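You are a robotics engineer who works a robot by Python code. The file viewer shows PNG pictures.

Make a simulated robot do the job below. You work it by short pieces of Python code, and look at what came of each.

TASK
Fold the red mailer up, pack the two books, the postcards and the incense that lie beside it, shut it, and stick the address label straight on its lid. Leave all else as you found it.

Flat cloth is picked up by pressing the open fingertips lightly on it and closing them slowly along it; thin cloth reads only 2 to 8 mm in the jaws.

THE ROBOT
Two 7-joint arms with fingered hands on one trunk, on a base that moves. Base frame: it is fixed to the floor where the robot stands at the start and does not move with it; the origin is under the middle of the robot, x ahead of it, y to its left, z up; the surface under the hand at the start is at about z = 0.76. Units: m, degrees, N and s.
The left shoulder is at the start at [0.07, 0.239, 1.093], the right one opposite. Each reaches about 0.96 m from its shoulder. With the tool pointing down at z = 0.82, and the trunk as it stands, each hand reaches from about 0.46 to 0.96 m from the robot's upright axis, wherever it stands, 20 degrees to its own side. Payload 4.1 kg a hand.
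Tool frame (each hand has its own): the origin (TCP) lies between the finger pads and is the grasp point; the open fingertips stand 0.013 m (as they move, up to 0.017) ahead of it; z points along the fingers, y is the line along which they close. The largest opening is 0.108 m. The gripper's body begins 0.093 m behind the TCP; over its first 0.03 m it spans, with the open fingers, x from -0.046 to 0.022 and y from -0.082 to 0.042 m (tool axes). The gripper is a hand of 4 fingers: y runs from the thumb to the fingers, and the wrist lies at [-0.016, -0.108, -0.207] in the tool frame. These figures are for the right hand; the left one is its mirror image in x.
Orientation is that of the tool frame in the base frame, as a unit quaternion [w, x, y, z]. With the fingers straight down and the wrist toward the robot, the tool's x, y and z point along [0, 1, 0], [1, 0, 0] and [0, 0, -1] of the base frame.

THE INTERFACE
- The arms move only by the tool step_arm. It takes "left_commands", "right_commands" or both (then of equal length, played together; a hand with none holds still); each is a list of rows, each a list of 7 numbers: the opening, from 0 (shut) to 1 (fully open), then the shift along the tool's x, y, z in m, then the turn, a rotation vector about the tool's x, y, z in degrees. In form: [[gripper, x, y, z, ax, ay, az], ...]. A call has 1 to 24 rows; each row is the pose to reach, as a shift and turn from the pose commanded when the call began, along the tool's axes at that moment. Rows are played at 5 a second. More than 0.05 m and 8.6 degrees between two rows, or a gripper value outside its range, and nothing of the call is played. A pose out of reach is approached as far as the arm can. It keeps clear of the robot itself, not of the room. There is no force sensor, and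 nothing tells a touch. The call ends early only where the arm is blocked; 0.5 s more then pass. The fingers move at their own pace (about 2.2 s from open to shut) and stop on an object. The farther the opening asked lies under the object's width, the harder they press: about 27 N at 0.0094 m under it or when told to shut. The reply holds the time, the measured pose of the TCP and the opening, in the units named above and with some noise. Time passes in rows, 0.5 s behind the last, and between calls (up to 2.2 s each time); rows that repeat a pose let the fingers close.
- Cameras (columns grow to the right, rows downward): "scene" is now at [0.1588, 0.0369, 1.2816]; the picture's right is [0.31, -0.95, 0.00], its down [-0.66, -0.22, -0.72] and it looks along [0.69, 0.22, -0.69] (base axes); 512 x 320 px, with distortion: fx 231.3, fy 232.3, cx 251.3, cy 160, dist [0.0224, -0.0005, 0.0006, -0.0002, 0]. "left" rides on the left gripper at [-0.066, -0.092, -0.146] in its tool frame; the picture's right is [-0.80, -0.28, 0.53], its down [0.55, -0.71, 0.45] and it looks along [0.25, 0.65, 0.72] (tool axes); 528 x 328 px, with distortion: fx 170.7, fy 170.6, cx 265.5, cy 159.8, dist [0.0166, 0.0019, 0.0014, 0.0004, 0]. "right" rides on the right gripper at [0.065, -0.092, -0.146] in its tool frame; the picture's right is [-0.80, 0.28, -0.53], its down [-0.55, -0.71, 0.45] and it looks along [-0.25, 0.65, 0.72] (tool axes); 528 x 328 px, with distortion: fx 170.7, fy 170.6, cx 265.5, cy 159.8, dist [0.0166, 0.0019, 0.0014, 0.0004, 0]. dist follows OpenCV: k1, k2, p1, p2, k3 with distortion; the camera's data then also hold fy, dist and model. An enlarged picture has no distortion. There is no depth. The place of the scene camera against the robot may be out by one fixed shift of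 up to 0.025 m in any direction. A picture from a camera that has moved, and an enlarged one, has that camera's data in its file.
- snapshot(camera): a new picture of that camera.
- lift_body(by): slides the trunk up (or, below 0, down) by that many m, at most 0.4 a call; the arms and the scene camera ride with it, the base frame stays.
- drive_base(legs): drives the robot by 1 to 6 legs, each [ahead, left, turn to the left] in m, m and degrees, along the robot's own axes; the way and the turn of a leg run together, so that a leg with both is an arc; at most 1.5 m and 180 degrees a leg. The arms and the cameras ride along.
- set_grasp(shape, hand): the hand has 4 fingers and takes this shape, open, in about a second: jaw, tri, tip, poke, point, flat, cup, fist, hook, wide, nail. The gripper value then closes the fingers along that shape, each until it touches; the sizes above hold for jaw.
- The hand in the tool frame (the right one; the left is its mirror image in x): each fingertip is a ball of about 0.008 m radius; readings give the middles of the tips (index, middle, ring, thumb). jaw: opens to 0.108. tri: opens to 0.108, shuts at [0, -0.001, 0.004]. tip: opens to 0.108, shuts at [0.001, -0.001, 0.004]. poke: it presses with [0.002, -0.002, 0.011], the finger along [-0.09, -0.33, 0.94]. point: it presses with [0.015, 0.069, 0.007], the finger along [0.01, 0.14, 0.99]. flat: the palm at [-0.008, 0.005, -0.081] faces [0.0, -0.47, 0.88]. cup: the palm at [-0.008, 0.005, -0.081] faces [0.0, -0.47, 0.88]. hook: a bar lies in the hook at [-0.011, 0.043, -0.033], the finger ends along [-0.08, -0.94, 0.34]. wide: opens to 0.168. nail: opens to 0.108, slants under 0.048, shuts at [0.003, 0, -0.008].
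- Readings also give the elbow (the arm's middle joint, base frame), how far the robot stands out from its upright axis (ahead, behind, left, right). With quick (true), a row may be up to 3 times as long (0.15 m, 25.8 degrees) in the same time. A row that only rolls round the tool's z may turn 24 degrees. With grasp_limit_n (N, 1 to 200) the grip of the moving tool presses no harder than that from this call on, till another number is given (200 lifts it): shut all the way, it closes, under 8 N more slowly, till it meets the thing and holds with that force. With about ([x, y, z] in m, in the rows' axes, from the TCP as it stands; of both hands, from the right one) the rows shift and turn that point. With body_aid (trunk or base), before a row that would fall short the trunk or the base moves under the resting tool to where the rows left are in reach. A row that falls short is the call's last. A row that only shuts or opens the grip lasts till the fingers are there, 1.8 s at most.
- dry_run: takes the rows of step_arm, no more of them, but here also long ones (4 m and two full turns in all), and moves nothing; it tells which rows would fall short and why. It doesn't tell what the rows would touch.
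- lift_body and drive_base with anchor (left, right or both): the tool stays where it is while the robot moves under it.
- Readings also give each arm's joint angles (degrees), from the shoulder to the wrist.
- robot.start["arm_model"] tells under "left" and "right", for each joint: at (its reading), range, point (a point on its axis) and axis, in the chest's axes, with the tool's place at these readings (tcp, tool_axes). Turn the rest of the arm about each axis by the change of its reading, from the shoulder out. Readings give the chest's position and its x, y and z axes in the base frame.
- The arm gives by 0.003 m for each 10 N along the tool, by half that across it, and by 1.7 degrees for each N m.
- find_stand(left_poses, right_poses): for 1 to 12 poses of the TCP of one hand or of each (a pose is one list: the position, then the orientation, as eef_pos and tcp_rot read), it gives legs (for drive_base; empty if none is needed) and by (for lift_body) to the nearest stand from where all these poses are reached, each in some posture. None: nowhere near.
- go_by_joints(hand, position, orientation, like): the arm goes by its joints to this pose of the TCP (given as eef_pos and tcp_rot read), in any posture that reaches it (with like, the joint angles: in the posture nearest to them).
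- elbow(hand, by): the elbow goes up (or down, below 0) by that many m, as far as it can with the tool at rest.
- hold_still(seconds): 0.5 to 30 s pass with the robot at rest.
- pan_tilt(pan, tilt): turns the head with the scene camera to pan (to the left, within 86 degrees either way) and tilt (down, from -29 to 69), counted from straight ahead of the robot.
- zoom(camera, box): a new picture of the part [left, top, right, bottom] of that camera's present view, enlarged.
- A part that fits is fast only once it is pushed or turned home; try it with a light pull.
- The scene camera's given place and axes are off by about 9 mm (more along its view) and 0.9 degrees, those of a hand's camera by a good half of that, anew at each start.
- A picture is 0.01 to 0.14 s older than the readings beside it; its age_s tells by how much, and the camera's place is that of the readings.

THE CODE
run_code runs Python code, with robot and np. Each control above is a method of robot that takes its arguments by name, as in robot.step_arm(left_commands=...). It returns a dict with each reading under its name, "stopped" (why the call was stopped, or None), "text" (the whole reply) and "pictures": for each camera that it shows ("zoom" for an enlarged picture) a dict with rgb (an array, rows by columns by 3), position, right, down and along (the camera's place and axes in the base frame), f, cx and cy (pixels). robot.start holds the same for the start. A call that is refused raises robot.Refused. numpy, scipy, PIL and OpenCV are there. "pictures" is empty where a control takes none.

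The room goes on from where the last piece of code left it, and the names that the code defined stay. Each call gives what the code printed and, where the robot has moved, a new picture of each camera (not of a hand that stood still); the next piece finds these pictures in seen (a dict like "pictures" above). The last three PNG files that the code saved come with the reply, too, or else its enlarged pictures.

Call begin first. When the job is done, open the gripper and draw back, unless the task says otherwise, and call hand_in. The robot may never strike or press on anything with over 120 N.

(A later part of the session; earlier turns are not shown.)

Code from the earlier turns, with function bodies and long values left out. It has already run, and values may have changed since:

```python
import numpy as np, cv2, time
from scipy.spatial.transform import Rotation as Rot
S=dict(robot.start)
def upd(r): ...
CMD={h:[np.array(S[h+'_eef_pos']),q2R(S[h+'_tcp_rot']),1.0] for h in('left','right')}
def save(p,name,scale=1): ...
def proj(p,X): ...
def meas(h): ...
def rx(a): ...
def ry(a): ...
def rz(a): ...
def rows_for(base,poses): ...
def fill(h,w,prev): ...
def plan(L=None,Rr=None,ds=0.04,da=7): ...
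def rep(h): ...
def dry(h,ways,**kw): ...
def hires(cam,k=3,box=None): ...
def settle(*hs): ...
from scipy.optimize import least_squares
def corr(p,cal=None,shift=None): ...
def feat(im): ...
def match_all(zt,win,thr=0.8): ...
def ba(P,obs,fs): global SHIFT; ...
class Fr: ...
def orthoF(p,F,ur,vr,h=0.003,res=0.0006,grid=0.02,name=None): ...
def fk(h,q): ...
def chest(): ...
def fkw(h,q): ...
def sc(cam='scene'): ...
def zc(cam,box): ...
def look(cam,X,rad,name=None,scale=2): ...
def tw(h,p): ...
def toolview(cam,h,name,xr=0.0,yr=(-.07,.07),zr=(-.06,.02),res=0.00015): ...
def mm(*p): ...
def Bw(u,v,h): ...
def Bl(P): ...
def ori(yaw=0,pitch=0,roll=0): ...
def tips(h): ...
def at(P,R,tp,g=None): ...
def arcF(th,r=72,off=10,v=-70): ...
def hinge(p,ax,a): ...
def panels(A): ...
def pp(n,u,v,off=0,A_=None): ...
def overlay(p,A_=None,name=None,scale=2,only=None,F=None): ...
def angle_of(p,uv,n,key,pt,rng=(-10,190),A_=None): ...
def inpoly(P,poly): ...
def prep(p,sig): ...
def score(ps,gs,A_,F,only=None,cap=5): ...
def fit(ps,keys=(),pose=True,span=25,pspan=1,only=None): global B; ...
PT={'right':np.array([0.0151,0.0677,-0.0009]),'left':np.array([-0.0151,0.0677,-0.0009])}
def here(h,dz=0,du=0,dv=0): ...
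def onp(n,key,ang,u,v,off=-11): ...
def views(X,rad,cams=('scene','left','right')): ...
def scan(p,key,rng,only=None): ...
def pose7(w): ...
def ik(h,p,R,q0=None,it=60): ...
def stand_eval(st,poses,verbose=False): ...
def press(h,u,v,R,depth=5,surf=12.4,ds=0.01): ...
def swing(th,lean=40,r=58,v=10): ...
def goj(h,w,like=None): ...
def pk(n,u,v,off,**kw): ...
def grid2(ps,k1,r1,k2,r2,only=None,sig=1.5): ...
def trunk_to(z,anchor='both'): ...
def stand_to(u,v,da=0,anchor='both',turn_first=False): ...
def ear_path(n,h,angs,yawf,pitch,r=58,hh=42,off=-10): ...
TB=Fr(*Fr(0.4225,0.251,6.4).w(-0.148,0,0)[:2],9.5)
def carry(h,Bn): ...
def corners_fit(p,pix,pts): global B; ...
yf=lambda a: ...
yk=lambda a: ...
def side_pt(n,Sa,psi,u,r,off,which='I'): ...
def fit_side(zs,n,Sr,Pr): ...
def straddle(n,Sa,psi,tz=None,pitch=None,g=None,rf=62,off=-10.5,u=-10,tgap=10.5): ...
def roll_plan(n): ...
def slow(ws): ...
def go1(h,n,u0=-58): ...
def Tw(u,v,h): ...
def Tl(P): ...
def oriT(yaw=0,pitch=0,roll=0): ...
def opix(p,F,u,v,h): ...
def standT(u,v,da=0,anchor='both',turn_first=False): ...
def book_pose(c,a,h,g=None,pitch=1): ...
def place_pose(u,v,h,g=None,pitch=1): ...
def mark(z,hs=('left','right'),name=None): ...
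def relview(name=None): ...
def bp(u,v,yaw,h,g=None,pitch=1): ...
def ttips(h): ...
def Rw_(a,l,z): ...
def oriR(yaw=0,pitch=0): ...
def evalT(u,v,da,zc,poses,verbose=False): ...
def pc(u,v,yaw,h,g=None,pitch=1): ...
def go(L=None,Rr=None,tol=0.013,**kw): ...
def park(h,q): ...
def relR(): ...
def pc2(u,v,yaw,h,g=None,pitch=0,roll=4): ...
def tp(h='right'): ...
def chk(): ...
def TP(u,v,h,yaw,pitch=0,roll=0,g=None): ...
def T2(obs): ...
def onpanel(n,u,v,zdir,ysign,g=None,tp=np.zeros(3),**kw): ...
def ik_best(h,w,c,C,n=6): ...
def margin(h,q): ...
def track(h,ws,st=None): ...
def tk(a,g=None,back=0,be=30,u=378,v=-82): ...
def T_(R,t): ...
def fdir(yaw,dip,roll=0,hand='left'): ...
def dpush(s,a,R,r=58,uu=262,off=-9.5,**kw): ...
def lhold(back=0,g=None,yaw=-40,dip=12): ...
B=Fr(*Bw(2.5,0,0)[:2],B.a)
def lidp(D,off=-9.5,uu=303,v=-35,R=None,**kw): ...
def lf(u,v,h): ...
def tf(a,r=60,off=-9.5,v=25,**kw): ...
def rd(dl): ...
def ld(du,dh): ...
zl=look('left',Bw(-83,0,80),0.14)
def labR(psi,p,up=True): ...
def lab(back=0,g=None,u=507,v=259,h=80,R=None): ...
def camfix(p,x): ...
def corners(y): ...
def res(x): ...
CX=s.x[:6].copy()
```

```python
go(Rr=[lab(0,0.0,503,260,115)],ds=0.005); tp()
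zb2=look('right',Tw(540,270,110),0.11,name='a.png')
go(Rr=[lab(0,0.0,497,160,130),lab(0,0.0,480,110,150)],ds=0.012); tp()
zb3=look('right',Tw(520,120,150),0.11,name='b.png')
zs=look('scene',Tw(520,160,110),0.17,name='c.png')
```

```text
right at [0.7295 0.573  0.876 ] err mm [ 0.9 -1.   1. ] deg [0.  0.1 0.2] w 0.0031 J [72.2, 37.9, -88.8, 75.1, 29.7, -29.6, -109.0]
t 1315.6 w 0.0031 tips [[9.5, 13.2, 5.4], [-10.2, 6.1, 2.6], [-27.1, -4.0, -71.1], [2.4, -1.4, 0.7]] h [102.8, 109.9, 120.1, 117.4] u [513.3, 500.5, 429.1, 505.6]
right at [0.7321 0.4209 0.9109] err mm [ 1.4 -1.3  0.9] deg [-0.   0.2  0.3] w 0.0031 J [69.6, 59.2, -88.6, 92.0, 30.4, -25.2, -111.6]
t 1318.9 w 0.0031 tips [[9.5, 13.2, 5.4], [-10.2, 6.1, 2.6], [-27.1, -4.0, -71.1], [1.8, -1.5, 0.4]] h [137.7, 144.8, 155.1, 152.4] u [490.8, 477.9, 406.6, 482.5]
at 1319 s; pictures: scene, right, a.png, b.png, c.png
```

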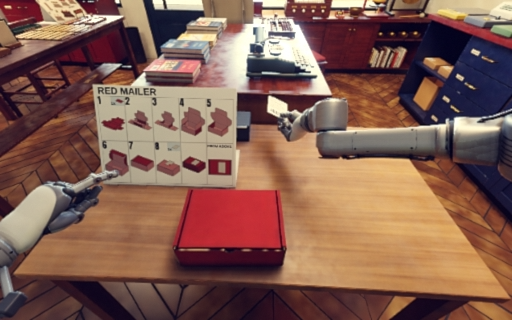

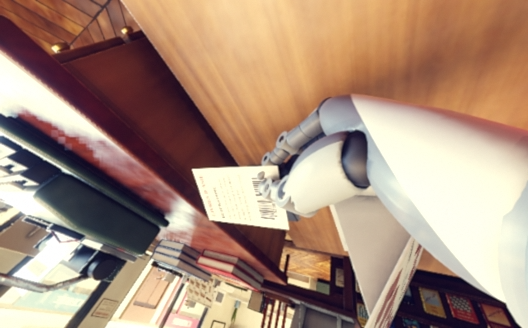

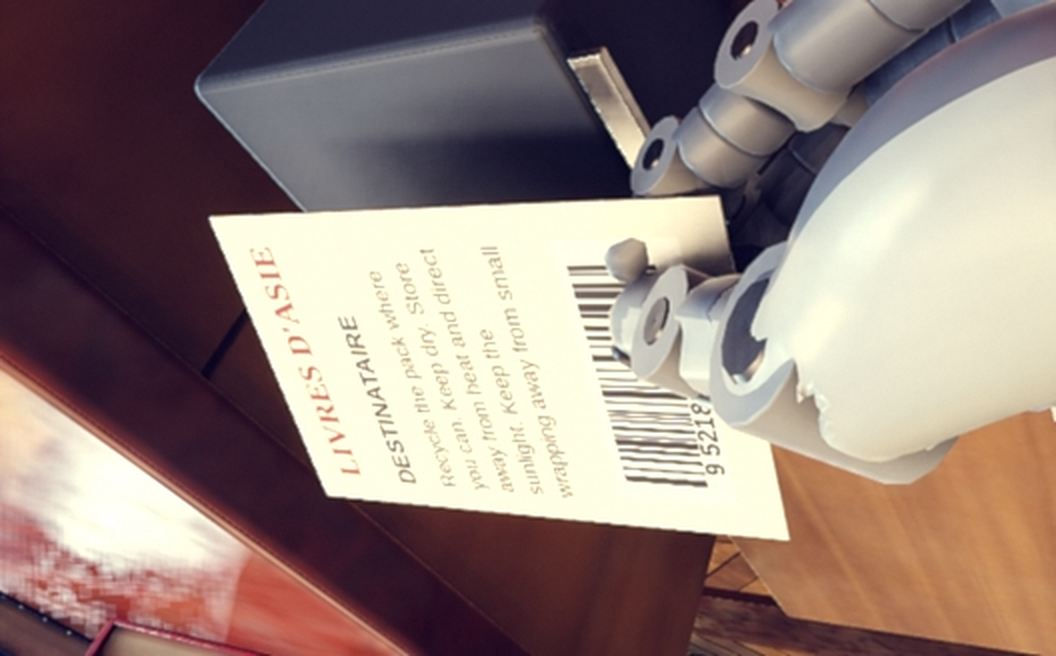

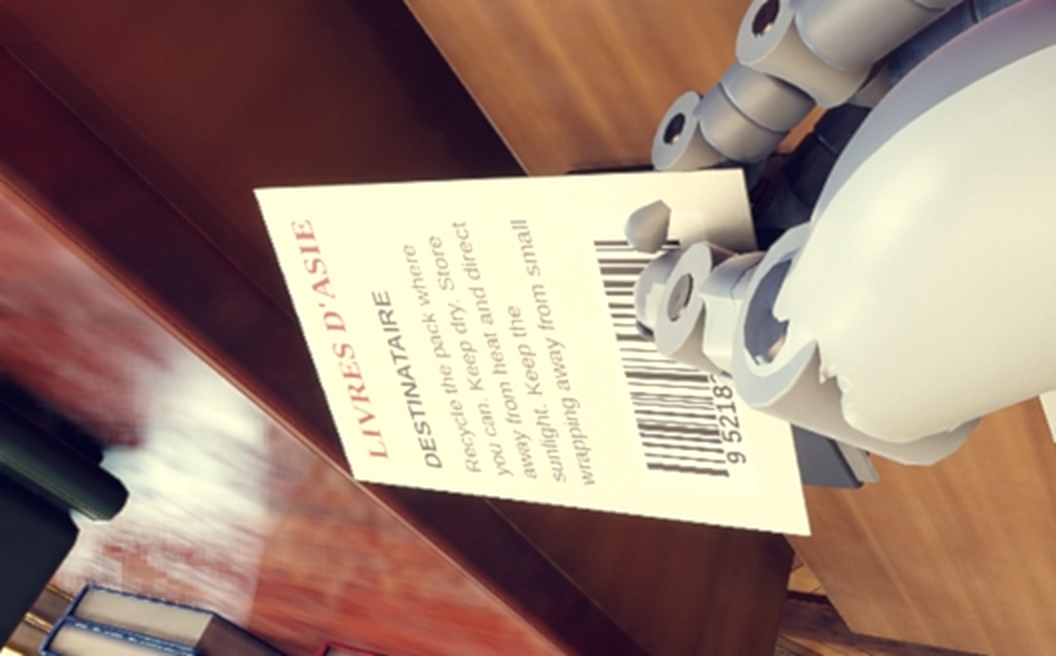

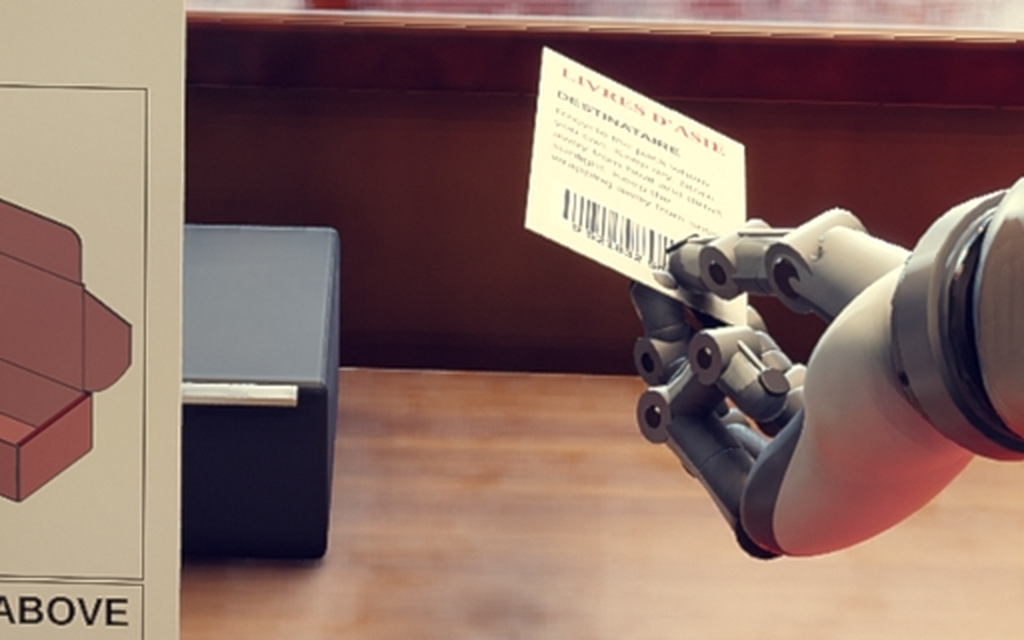

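```python
LW,LL=77.0,115.5
LC=np.array([[0,0,0],[0,LW,0],[LL,LW,0],[LL,0,0.]])/1000   # near right, near left, far left, far right
def lab_world(x): return Rot.from_rotvec(x[3:]).as_matrix(),x[:3]
def lab_fit_pts(obs,x0):
    def f(x):
        R,t=lab_world(x); return np.concatenate([proj(p,t+R@LC[i])[0]*2+.5-[u,v] for p,i,u,v in obs])
    s=least_squares(f,x0,x_scale=[.001]*3+[.01]*3); print(np.round(s.fun,1)); return s.x
from scipy.ndimage import map_coordinates, gaussian_filter
def lab_edges(p,x,rng=4):
    R,t=lab_world(x); g=gaussian_filter(p['rgb'][...,1].astype(float),0.7); out=[]
    for i in range(4):
        a,b=LC[i],LC[(i+1)%4]; uv=proj(p,np.array([t+R@(a+(b-a)*s) for s in np.linspace(0.06,0.94,24)])); d=uv[-1]-uv[0]; d/=np.linalg.norm(d); n=np.array([-d[1],d[0]])
        cen=proj(p,t+R@LC.mean(0))[0]
        if (cen-uv[10])@n>0: n=-n
        ss=np.arange(-rng,rng+.01,0.25)
        for q in uv:
            P=q+ss[:,None]*n
            if P.min()<1 or P[:,0].max()>g.shape[1]-2 or P[:,1].max()>g.shape[0]-2: continue
            pr=map_coordinates(g,[P[:,1],P[:,0]],order=1); dg=-np.gradient(pr); k=dg.argmax()
            if 2<k<len(ss)-3 and pr[:k].max()-pr[k:].min()>50 and pr[:k].max()>170: 
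                w=dg[k-2:k+3]; out.append((i,q+n*(ss[k-2:k+3]@w/w.sum())))
    return out
def lab_refine(ps,x,rngs=(6,3,2),wts=None):
    for rng in rngs:
        E=[lab_edges(p,x,rng) for p in ps]
        def f(y):
            R,t=lab_world(y); r=[]
            for j,(p,e) in enumerate(zip(ps,E)):
                c=proj(p,np.array([t+R@k for k in LC]))
                for i,q in e:
                    d=c[(i+1)%4]-c[i]; d/=np.linalg.norm(d); r.append((d[0]*(q-c[i])[1]-d[1]*(q-c[i])[0])*(1 if wts is None else wts[j]))
            return np.array(r)
        s=least_squares(f,x,x_scale=[.001]*3+[.01]*3,loss='soft_l1',f_scale=0.4); x=s.x
    print('edges',[len(e) for e in E],'med res',round(float(np.median(np.abs(s.fun))),2)); return x
def lab_show(p,x,name):
    R,t=lab_world(x); im=cv2.resize(p['rgb'],None,fx=2,fy=2,interpolation=cv2.INTER_CUBIC)
    uv=proj(p,np.array([t+R@k for k in LC]))*2+.5; cv2.polylines(im,[np.round(uv*16).astype(np.int32)],True,(0,160,255),1,cv2.LINE_AA,4); save(im,name)
def in_hand(x):
    p,Rt=meas('right'); R,t=lab_world(x); return Rt.T@R,Rt.T@(t-p)
def from_hand(H):
    p,Rt=meas('right'); return np.r_[p+Rt@H[1],Rot.from_matrix(Rt@H[0]).as_rotvec()]
def say(x,F=None):
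    F=F or B; R,t=lab_world(x); e=Rot.from_matrix(F.R.T@R).as_euler('ZYX',degrees=True)
    print('yaw,pitch(down),roll(left up)',np.round(e,1),'corners',np.round([F.l(t+R@k)*1000 for k in LC],1).tolist())
zr=camfix(zb3,CX)
x0=np.r_[Tw(472,95,140),Rot.from_matrix(TB.R@rx(25)).as_rotvec()]
x=lab_fit_pts([(zr,0,741,169),(zr,1,809,535),(zr,2,357,480),(zr,3,254,189),(zs,1,525,227),(zs,2,544,46),(zs,3,745,146),(zs,0,746,325)],x0); say(x,TB)
x=lab_refine([zr,zs],x,(3,2),wts=[1,0.5]); say(x,TB); H=in_hand(x); print(np.round(H[1]*1000,1),np.round(Rot.from_matrix(H[0]).as_rotvec(degrees=True),1))
upd(robot.hold_still(seconds=3)); tp()
zr=camfix(look('right',lab_world(x)[1]+lab_world(x)[0]@LC.mean(0),0.11),CX); zs=look('scene',Tw(520,130,160),0.14)
x=lab_refine([zr,zs],from_hand(H),wts=[1,0.5]); say(x,TB); H=in_hand(x); print(np.round(H[1]*1000,1),np.round(Rot.from_matrix(H[0]).as_rotvec(degrees=True),1))
lab_show(zr,x,'a.png'); lab_show(zs,x,'b.png')
```

```text
[-7.4  3.4 -0.1 10.4 -4.9  3.6 -9.1  3.5 -1.   9.7 -1.1 13.8 -0.7 10.6  1.6 15.5]
yaw,pitch(down),roll(left up) [-3.6 -0.7 24.1] corners [[468.1, 92.0, 139.9], [472.1, 162.2, 171.4], [587.4, 155.0, 172.8], [583.4, 84.8, 141.4]]
edges [69, 37] med res 0.19
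yaw,pitch(down),roll(left up) [-3.7 -0.9 23.7] corners [[468.0, 92.2, 138.6], [472.0, 162.5, 169.6], [587.3, 155.1, 171.5], [583.2, 84.7, 140.5]]
[  6.8  12.3 -19.8] [104.5 -35.7  52.4]
t 1321.9 w 0.0032 tips [[9.5, 13.2, 5.4], [-10.2, 6.2, 2.8], [-27.1, -4.0, -71.1], [1.5, -1.7, 0.3]] h [137.5, 144.5, 154.8, 152.4] u [490.9, 478.1, 406.7, 482.3]
edges [82, 29] med res 0.41
yaw,pitch(down),roll(left up) [-3.8 -0.7 24.2] corners [[467.8, 93.3, 138.1], [472.1, 163.4, 169.6], [587.4, 155.7, 170.9], [583.1, 85.6, 139.4]]
[  5.9  12.7 -19.6] [104.7 -35.   52.6]
at 1322 s; pictures: scene, a.png, b.png
```

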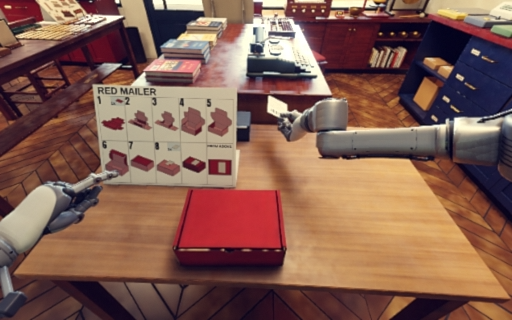

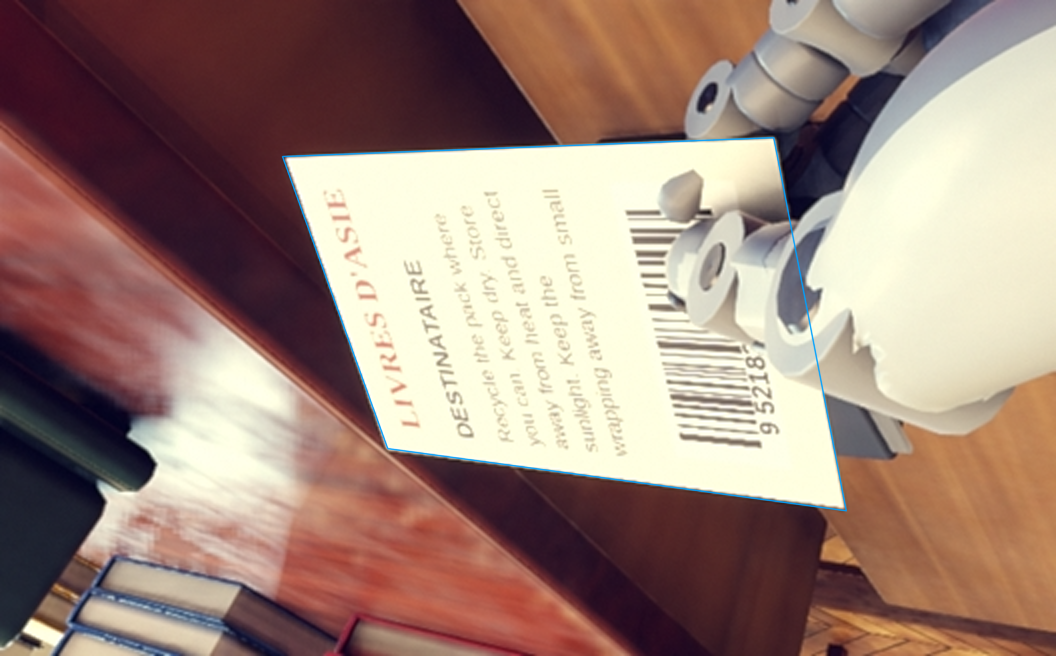

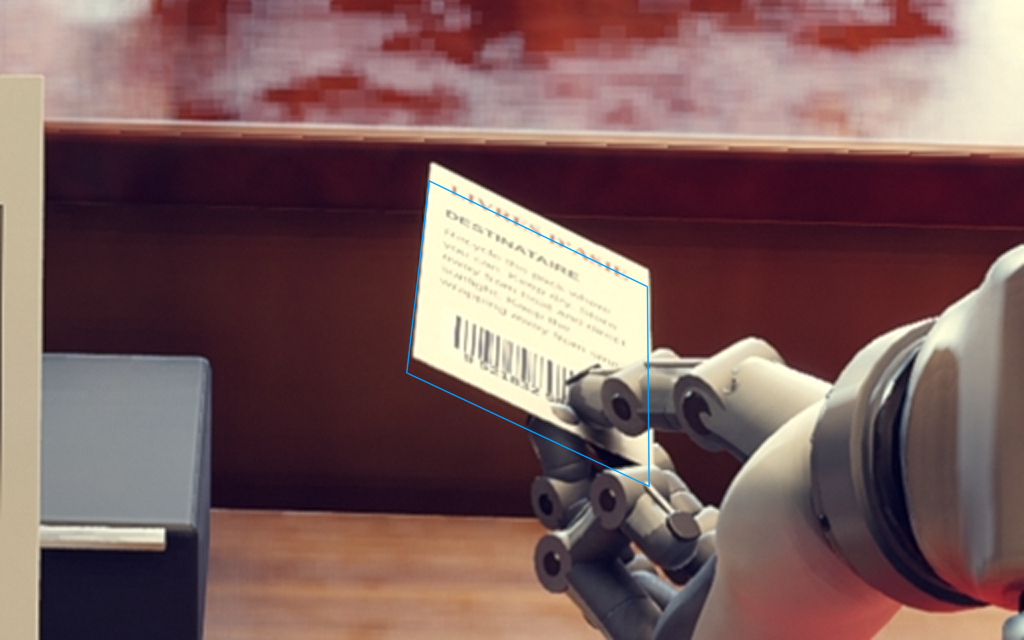

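```python
def lab_target(th,dh=0,du=0,dv=0,yaw=0,roll=0,uf=57,vc=-20,hf=83):
    """label tilted th (far end down), middle of the far edge at (uf,vc,hf)"""
    R=B.R@rz(yaw)@ry(th)@rx(roll); far=Bw(uf+du,vc+dv,hf+dh)
    return R,far-R@np.array([LL,LW/2,0])/1000
def hand_for(H,tg,g=None):
    R,t=tg; Rt=R@H[0].T; return (t-Rt@H[1],Rt,g)
for th in (22,28,32):
    w=hand_for(H,lab_target(th)); print(th,'tcp',np.round(Bl(w[0])),'wrist',np.round(Bl(w[0]+w[1]@[-0.016,-0.108,-0.207])))
    for nm,q in [('idx tip',[9.5,13,5]),('mid tip',[-10,6,3]),('DIPi',[9.5,33,-10]),('PIPi',[9.5,52,-35]),('PIPm',[-10,50,-38]),('PIPr',[-28,35,-35]),('MCP',[-10,42,-85]),('heel',[-51,30,-90])]:
        print('   ',nm,np.round(Bl(w[0]+w[1]@np.array(q)/1000)),end='')
    print()
RDL=ori(-90,18,0)
wl=[at((48,-20,130),RDL,np.array(PT['left'])),at((48,-20,90),RDL,np.array(PT['left'])),at((-50,-50,90),RDL,np.array(PT['left']))]
wr=[hand_for(H,lab_target(28,60)),hand_for(H,lab_target(28)),hand_for(H,lab_target(28,du=-80))]
for st in [(-540,230,0,1.136),(-540,230,10,1.136),(-570,200,10,1.136),(-520,260,0,1.136),(-560,260,0,1.136)]:
    m,qs=track('right',wr,st); m2,q2=track('left',wl,st); print(st,round(m),np.round(qs[1]),round(m2),None if q2 is None else np.round(q2[1]))
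```

```text
22 tcp [-37. -38. 126.] wrist [-145.  -93.  326.]
    idx tip [-32. -48. 113.]    mid tip [-44. -32. 119.]    DIPi [-49. -64. 104.]    PIPi [-72. -85. 102.]    PIPm [-86. -72. 103.]    PIPr [-91. -51. 113.]    MCP [-114.  -94.  135.]    heel [-140.  -61.  145.]
28 tcp [-32. -38. 136.] wrist [-118.  -93.  346.]
    idx tip [-28. -48. 122.]    mid tip [-39. -32. 129.]    DIPi [-46. -64. 115.]    PIPi [-69. -85. 115.]    PIPm [-83. -72. 118.]    PIPr [-87. -51. 128.]    MCP [-108.  -94.  153.]    heel [-133.  -61.  165.]
32 tcp [-28. -38. 142.] wrist [-99. -93. 358.]
    idx tip [-25. -48. 128.]    mid tip [-36. -32. 135.]    DIPi [-43. -64. 122.]    PIPi [-66. -85. 124.]    PIPm [-80. -72. 128.]    PIPr [-83. -51. 138.]    MCP [-102.  -94.  164.]    heel [-127.  -61.  178.]
(-540, 230, 0, 1.136) 34 [ 88.  44. -87.  95. -92.  62.  24.] 44 [ 54.  31. -34.  73.  98. -70. -56.]
(-540, 230, 10, 1.136) 25 [ 84.  58. -85. 104. -95.  63.  30.] 37 [ 64.  17. -37.  57.  98. -73. -63.]
(-570, 200, 10, 1.136) 33 [ 85.  53. -86.  96. -93.  63.  27.] 16 [ 70.  13. -31.  36.  97. -79. -76.]
(-520, 260, 0, 1.136) 28 [ 87.  49. -86. 101. -94.  63.  25.] 40 [ 68.  41. -81.  60. -32.  49.  92.]
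(-560, 260, 0, 1.136) 35 [ 87.  47. -86.  93. -91.  62.  18.] 44 [ 57.  27. -34.  66.  97. -70. -58.]
at 1322 s; pictures: none, as the robot has not moved
```

```python
go(Rr=[(CMD['right'][0]+[0,0,0.04],None,None)],ds=0.015)
standT(-545,235,0,anchor=None); tp()
upd(robot.pan_tilt(pan=0,tilt=42))
print(np.round(Bl(CMD['right'][0])),np.round(Bl(CMD['left'][0])))
r=dry('right',[hand_for(H,lab_target(10,110,du=60,dv=-100)),hand_for(H,lab_target(25,50)),hand_for(H,lab_target(25)),hand_for(H,lab_target(25,du=-80))])
r=dry('left',[at((0,200,200),RDL,np.array(PT['left']))]+wl)
```

```text
right at [0.7317 0.4211 0.95  ] err mm [ 1.  -1.1 -0. ] deg [-0.   0.2  0.3] w 0.0026 J [75.1, 61.5, -91.1, 94.8, 35.4, -26.2, -112.7]
robot in B [-667.   20.    0.] -2.8 chest 1.1376
t 1326.2 w 0.003 tips [[9.5, 13.2, 5.4], [-10.2, 6.2, 2.8], [-27.1, -4.0, -71.1], [1.5, -1.7, 0.3]] h [179.1, 186.1, 196.4, 194.0] u [312.8, 303.0, 228.2, 305.1]
[ 173. -265.  192.] [-115.  223.  153.]
every row is in reach
right fingertips at the last pose, as now bent (base frame): [[0.255, 0.427, 0.877], [0.24, 0.44, 0.883], [0.192, 0.407, 0.932], [0.251, 0.436, 0.891]]
every row is in reach
left fingertips at the last pose, as now bent (base frame): [[0.314, 0.437, 0.85], [0.32, 0.531, 0.883], [0.336, 0.539, 0.89], [0.31, 0.479, 0.868]]
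at 1327 s; pictures: scene, right, left
```

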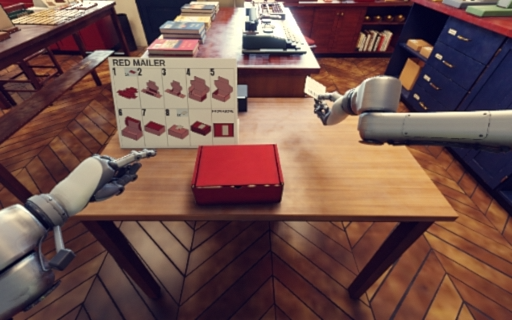

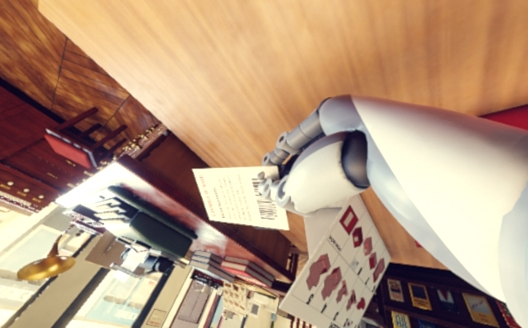

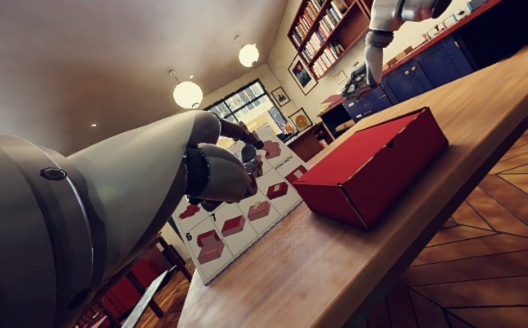

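```python
zbox=look('scene',Bw(0,0,70),0.17)
orthoF(zbox,B,(-0.11,0.11),(-0.14,0.14),h=0.085,res=0.0003,name='a.png')
def lp(u,v,h): return at((u,v,h),RDL,np.array(PT['left']))
go(L=[lp(0,200,200),lp(48,-20,140),lp(48,-20,105)],ds=0.03); settle('left')
for hh in (99,96,94,92,90,88,86):
    go(L=[lp(48,-20,hh)],quiet=True); p,R=meas('left'); e=(p-CMD['left'][0])*1000
    print(hh,np.round(e,1),np.round(tips('left')[0],1),S['left_fingertips'][0])
    if tips('left')[0][2]-hh>3: break
zs=look('scene',Bw(48,-20,90),0.08,name='b.png')
go(L=[lp(48,-20,125)],ds=0.02)
```

```text
left at [0.4048 0.5536 0.8438] err mm [0.  0.1 0.6] deg [ 0.1 -0.2  0.4] w 0.0 J [81.9, 43.4, -109.2, 63.7, 1.8, 45.9, 73.9]
99 [-0.7 -1.3 -0.8] [ 46.4 -21.7  97.7] [-0.0153, 0.0682, 0.0]
96 [ 0.5 -1.  -0. ] [ 47.6 -21.7  95.3] [-0.0153, 0.0682, 0.0]
94 [-0.6 -0.6 -0.1] [ 46.6 -21.   93.2] [-0.0153, 0.0682, 0.0]
92 [ 0.7 -0.8 -0. ] [ 47.9 -21.5  91.5] [-0.0153, 0.0682, 0.0]
90 [ 1.  -0.6  1.4] [ 48.6 -20.8  91.8] [-0.015, 0.0679, -0.001]
88 [ 1.1 -0.7  2.9] [ 47.6 -21.1  91.4] [-0.016, 0.0682, -0.0006]
left at [0.405  0.5533 0.8631] err mm [ 0.2 -0.2 -0.1] deg [-0.   0.1 -0.5] w 0.1036 J [83.5, 44.1, -109.2, 63.8, 1.2, 47.6, 75.5]
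at 1338 s; pictures: scene, right, left, a.png, b.png
```

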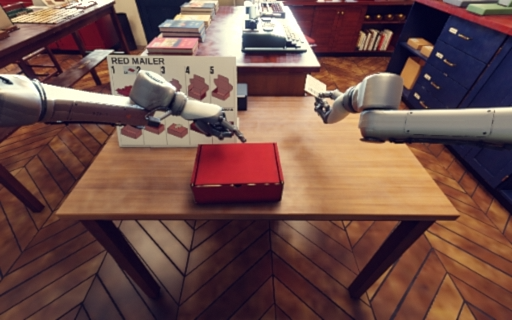

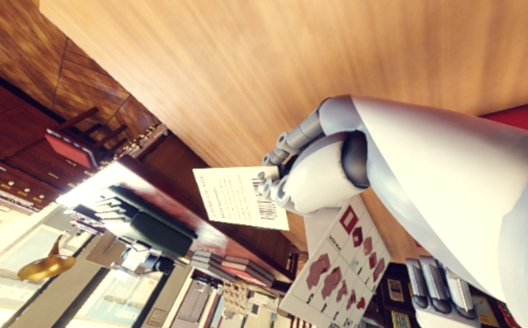

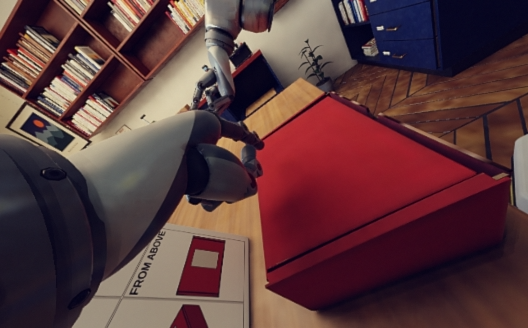

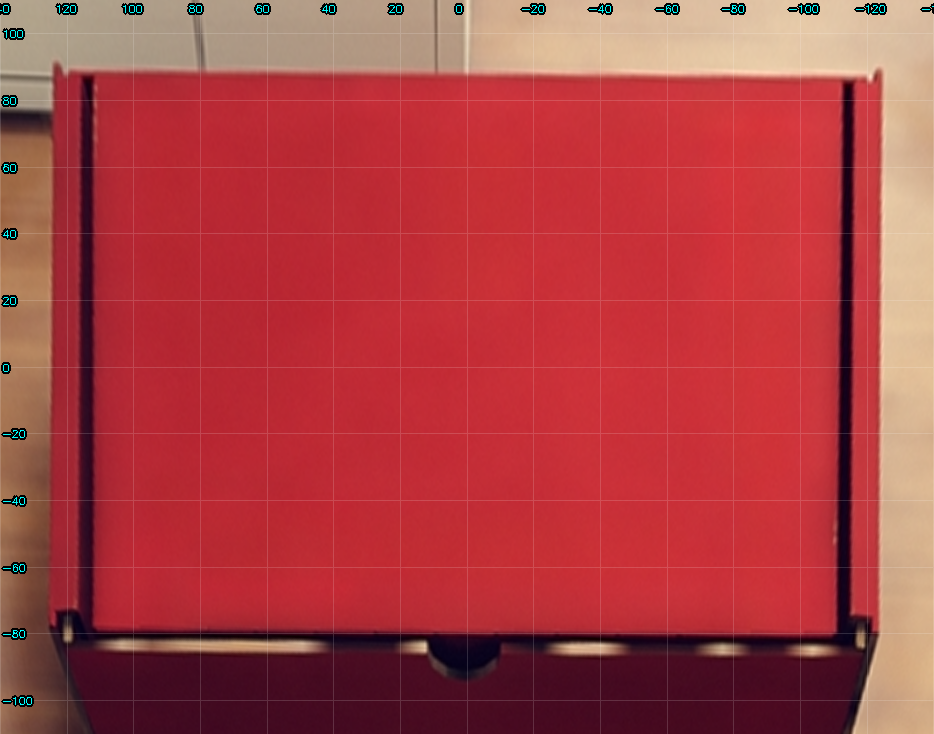

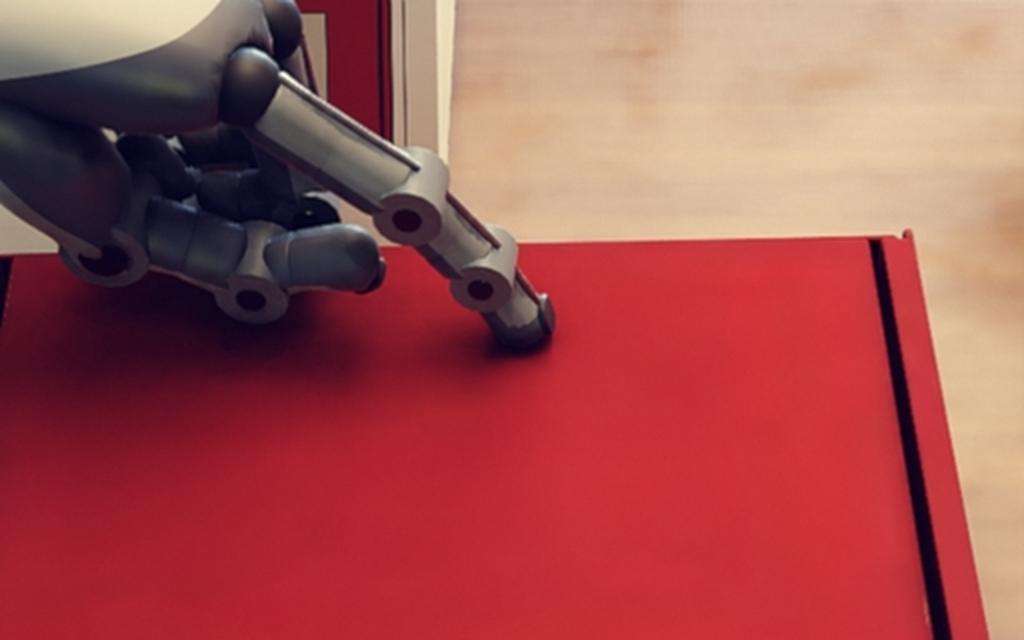

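```python
B=Fr(*Bw(0,0,0)[:2],B.a-0.35)
go(L=[lp(55,80,140)],ds=0.03)
def tg(th=25,**kw): return lab_target(th,uf=58.5,vc=-20,hf=84,**kw)
go(Rr=[hand_for(H,tg(10,dh=110,du=60,dv=-100)),hand_for(H,tg(dh=60)),hand_for(H,tg(dh=25))],ds=0.02,da=4); settle('right'); tp()
def measure(names=('a.png','b.png','c.png')):
    global H,zr,zs,zl
    x=from_hand(H); c=lab_world(x)[1]+lab_world(x)[0]@LC.mean(0)
    zr=camfix(look('right',c,0.15),CX); zs=look('scene',c,0.14); zl=look('left',c,0.13)
    x=lab_refine([zr],x); say(x); H=in_hand(x); print(np.round(H[1]*1000,1),np.round(Rot.from_matrix(H[0]).as_rotvec(degrees=True),1))
    for p,n in zip((zr,zs,zl),names):
        R,t=lab_world(x); im=cv2.resize(p['rgb'],None,fx=2,fy=2,interpolation=cv2.INTER_CUBIC)
        for P,col in (([t+R@k for k in LC],(0,160,255)),([Bw(87.5,111.5,85),Bw(87.5,-111.5,85),Bw(-78,-111.5,81),Bw(-78,111.5,81)],(0,255,255)),([Bw(58.5,18.5,84),Bw(58.5,-58.5,84),Bw(-57,-58.5,81.5),Bw(-57,18.5,81.5)],(0,255,0))):
            uv=proj(p,np.array(P))*2+.5
            if np.isfinite(uv).all(): cv2.polylines(im,[np.round(uv*16).astype(np.int32)],True,col,1,cv2.LINE_AA,4)
        save(im,n)
    return x
x=measure()
```

```text
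left at [0.3911 0.6532 0.8781] err mm [-0.1  0.7 -0.1] deg [-0.2  0.1 -0.5] w 0.1036 J [81.9, 51.6, -109.2, 60.6, 0.3, 57.5, 72.4]
right at [0.3285 0.4531 0.9157] err mm [ 0.5  0.4 -1.1] deg [ 0.1 -0.3  0.1] w 0.003 J [101.7, 48.0, -104.5, 122.0, 74.2, -50.7, -124.7]
t 1344.4 w 0.003 tips [[9.5, 13.2, 5.4], [-10.2, 6.2, 2.8], [-27.1, -4.0, -71.1], [1.5, -1.7, 0.3]] h [142.5, 148.8, 198.2, 157.3] u [93.6, 80.8, 28.1, 90.4]
edges [84] med res 0.13
yaw,pitch(down),roll(left up) [ 0.4 24.8  1.2] corners [[-44.6, -59.0, 155.5], [-44.5, 18.0, 156.9], [60.4, 18.7, 108.5], [60.2, -58.2, 107.1]]
[  6.6  13.6 -18.5] [105.6 -34.6  53.1]
at 1344 s; pictures: scene, right, left, a.png, b.png, c.png
```

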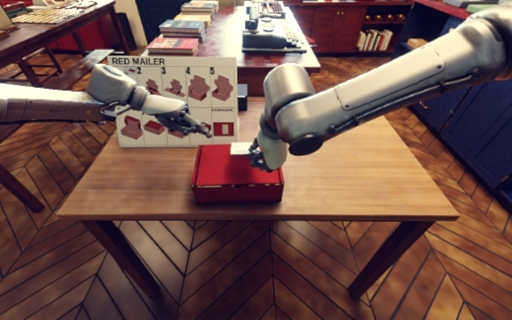

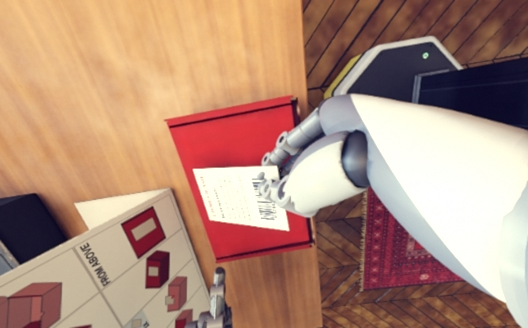

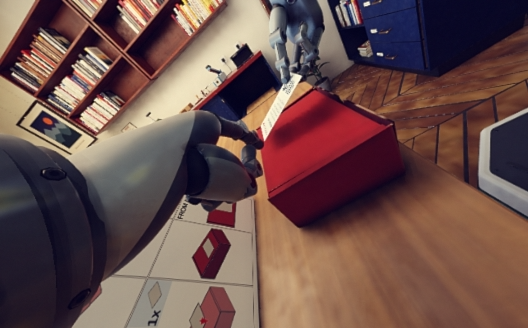

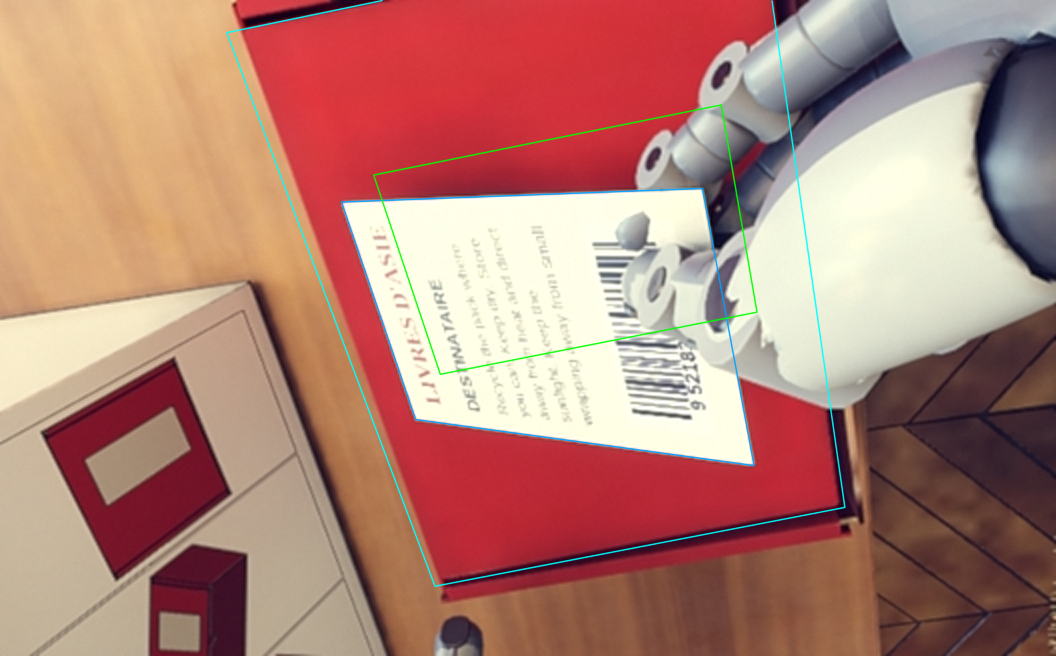

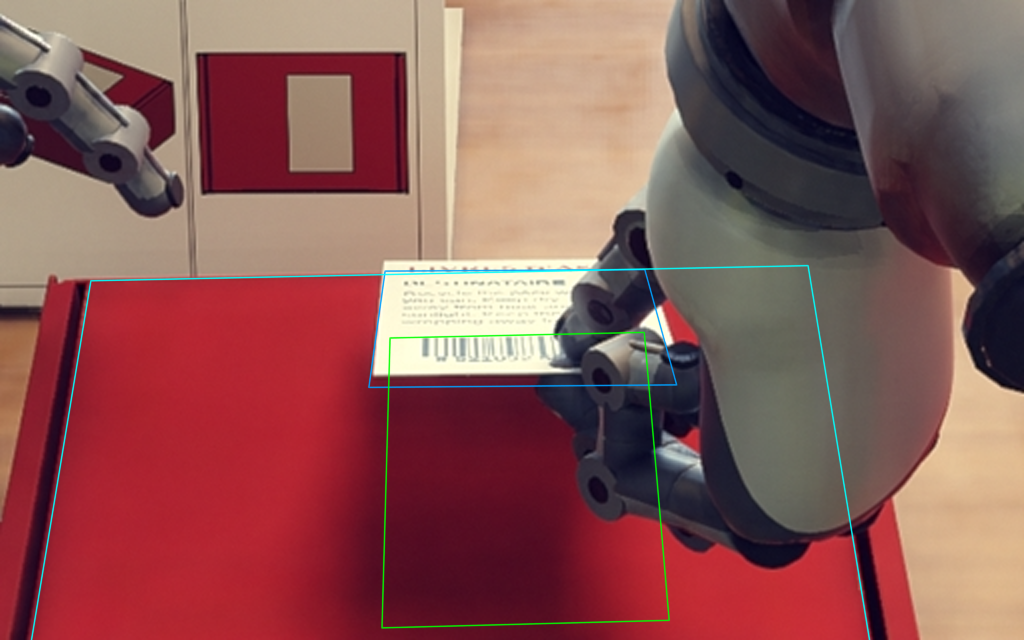

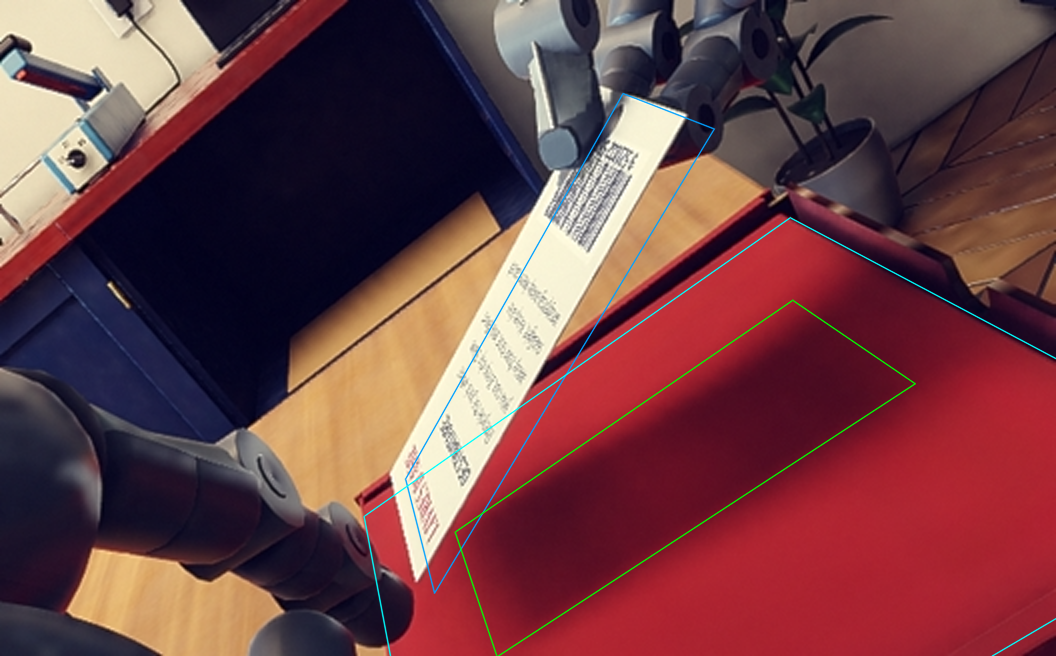

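```python
zw=camfix(look('right',Bw(0,0,85),0.24),CX)
im=orthoF(zw,B,(-0.11,0.11),(-0.14,0.14),h=0.083,res=0.0003,name='a.png')
def lid_yaw(p,h=0.083,urange=(-60,75)):
    im=orthoF(p,B,(-0.11,0.11),(-0.14,0.14),h=h,res=0.0003,grid=0).astype(float); r=gaussian_filter(im[...,0],1.5); out={}
    for nm,v0 in(('left',113.5),('right',-113.5)):
        pts=[]
        for u in np.arange(urange[0],urange[1],3):
            row=int(round((110-u)/0.3)); c0=int((140-v0)/0.3); seg=r[row,c0-30:c0+30]; k=seg.argmin()
            if seg[k]<seg.max()-40:
                w=np.clip(seg[k]+25-seg,0,None); pts.append((u,140-(c0-30+(np.arange(60)@w)/w.sum())*0.3))
        pts=np.array(pts)
        if len(pts)>8:
            s=least_squares(lambda q:q[0]+q[1]*pts[:,0]-pts[:,1],[v0,0],loss='soft_l1',f_scale=0.2); out[nm]=(round(s.x[0],1),round(np.degrees(s.x[1]),2),len(pts))
    return out
print(lid_yaw(zw)); print(lid_yaw(zbox))
```

```text
{'left': (np.float64(112.1), np.float64(0.7), 45), 'right': (np.float64(-112.2), np.float64(-0.68), 45)}
{'left': (np.float64(114.5), np.float64(0.41), 45), 'right': (np.float64(-114.0), np.float64(-0.25), 45)}
at 1344 s; pictures: a.png
```

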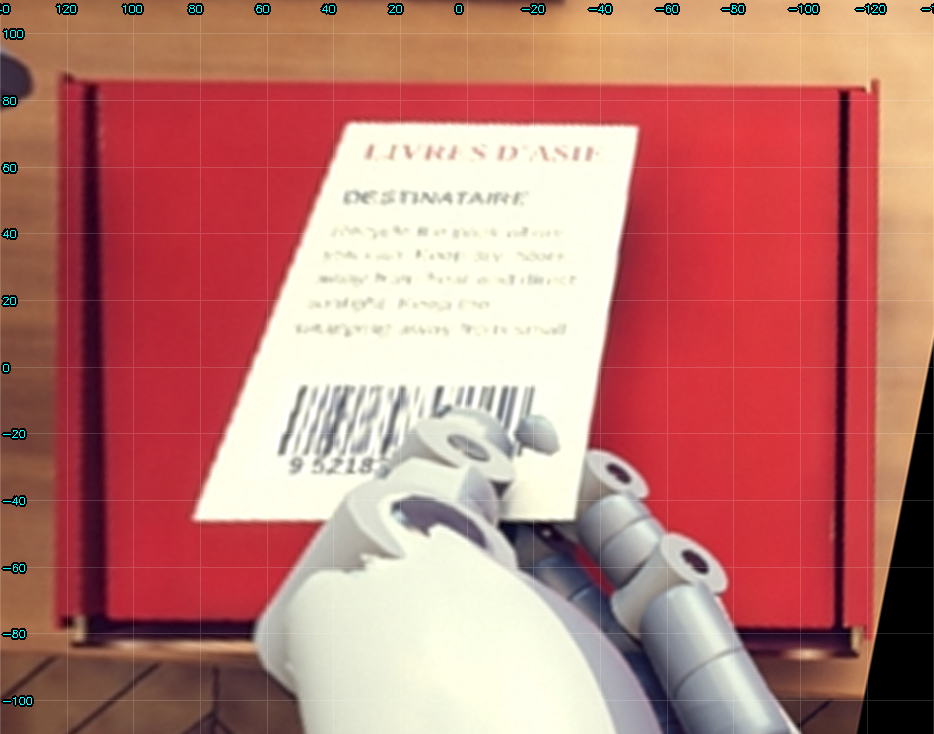

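```python
def tg(th=23,**kw): return lab_target(th,uf=57,vc=-20,hf=82,**kw)
go(Rr=[hand_for(H,tg(dh=12)),hand_for(H,tg(dh=4))],ds=0.005,da=2); settle('right'); tp()
x=measure()
z=look('left',Bw(50,-20,88),0.05,name='d.png')
```

```text
right at [0.324  0.4525 0.892 ] err mm [0.  0.2 0.4] deg [ 0.1  0.3 -0.2] w 0.0028 J [99.0, 46.7, -105.9, 122.7, 67.3, -51.4, -120.5]
t 1346.6 w 0.0028 tips [[9.5, 13.2, 5.4], [-10.2, 6.2, 2.8], [-27.1, -4.0, -71.1], [1.5, -1.7, 0.3]] h [119.0, 124.8, 173.0, 133.6] u [89.2, 76.3, 22.2, 85.7]
edges [84] med res 0.07
yaw,pitch(down),roll(left up) [-0.  23.5  0.2] corners [[-48.5, -58.0, 132.7], [-48.3, 19.0, 133.0], [57.6, 18.9, 87.0], [57.5, -58.1, 86.7]]
[  7.1  12.4 -18.4] [105.4 -34.7  53.4]
at 1347 s; pictures: scene, right, b.png, c.png, d.png
```

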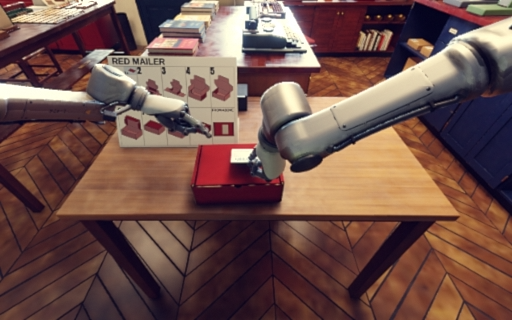

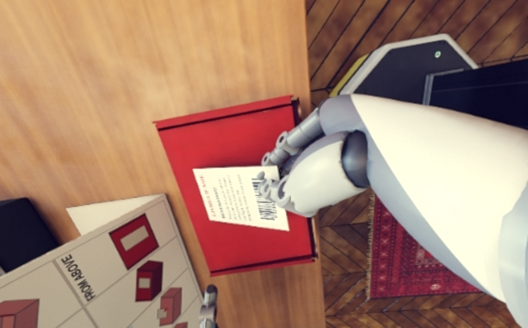

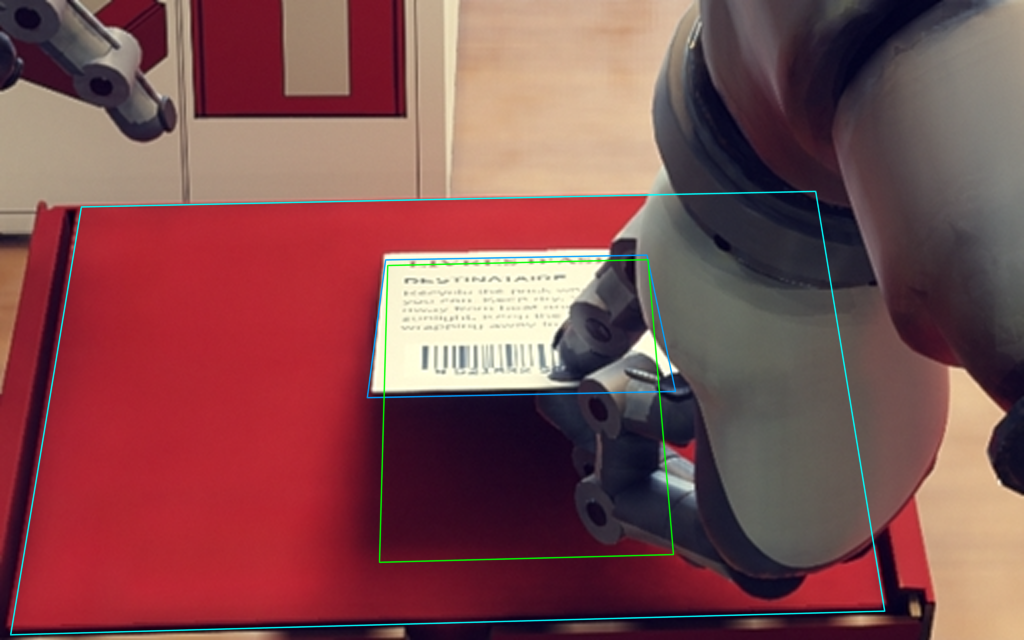

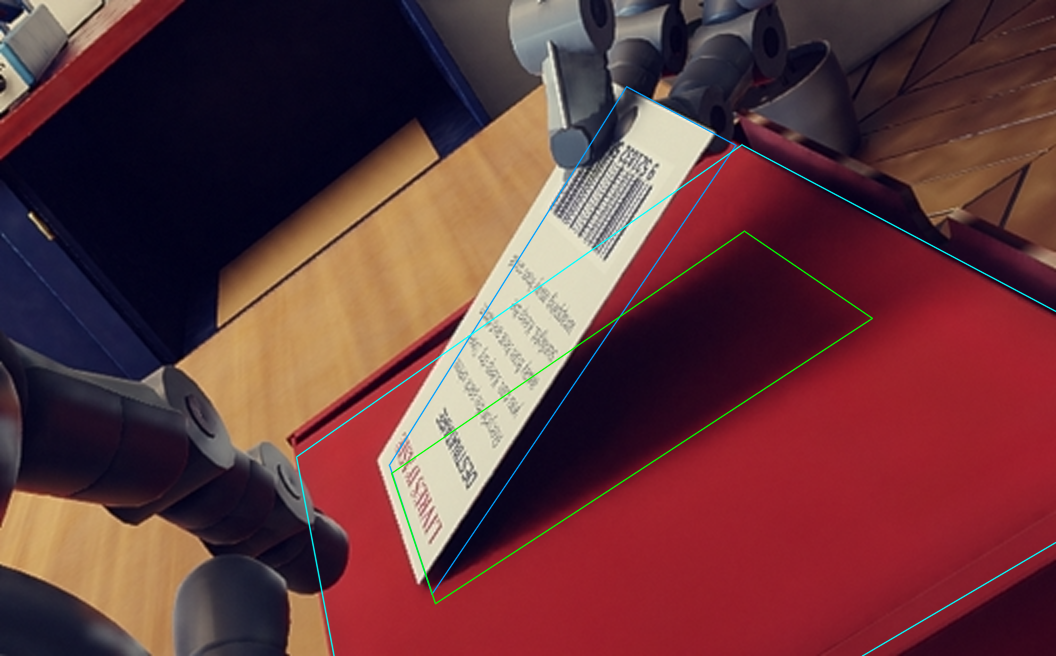

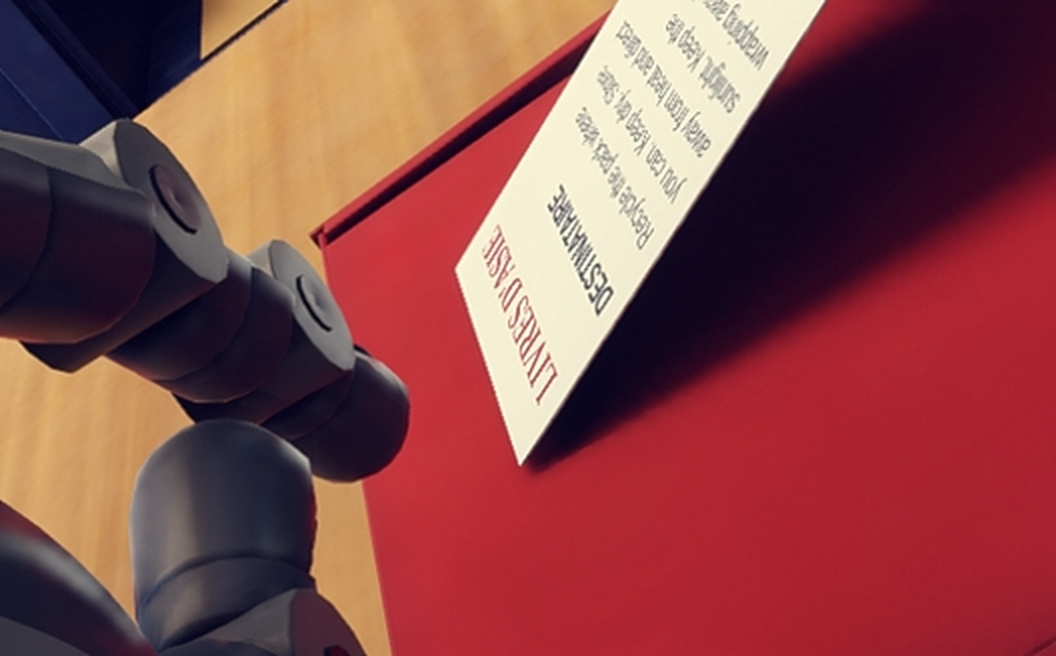

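```python
pR=CMD['right'][0].copy()
go(Rr=[(pR+[0,0,-0.0045],None,None)],ds=0.0015); tp()
go(L=[lp(52,20,125),lp(49.5,-19,112),lp(49.5,-19,102)],ds=0.015); print(np.round(tips('left'),1))
x=measure()
z=look('left',Bw(50,-20,88),0.06,name='d.png')
```

```text
right at [0.3237 0.4523 0.8867] err mm [-0.3 -0.2 -1. ] deg [0.1 0.1 0.1] w 0.0037 J [98.5, 46.5, -106.0, 122.7, 66.5, -51.4, -120.1]
t 1347.7 w 0.0037 tips [[9.5, 13.2, 5.4], [-10.2, 6.2, 2.8], [-27.1, -4.0, -71.1], [2.2, -2.6, 0.1]] h [113.4, 119.3, 167.5, 129.0] u [88.9, 76.0, 22.0, 86.1]
left at [0.4076 0.5532 0.8412] err mm [ 1.6 -1.2  1. ] deg [-0.2  0.2 -0.5] w 0.1036 J [82.8, 42.7, -110.4, 62.3, 3.1, 47.7, 73.5]
[[ 50.3 -21.2 102.7]
 [ 75.4  69.6 135.9]
 [ 93.5  73.8 143. ]
 [ 55.1  20.4 120.2]]
edges [75] med res 0.16
yaw,pitch(down),roll(left up) [-0.3 21.5  0.5] corners [[-49.6, -58.1, 127.4], [-49.0, 18.9, 128.0], [58.5, 18.4, 85.7], [57.9, -58.6, 85.1]]
[  6.6  12.8 -19.1] [107.1 -35.7  51.7]
at 1350 s; pictures: scene, right, left, b.png, c.png, d.png
```

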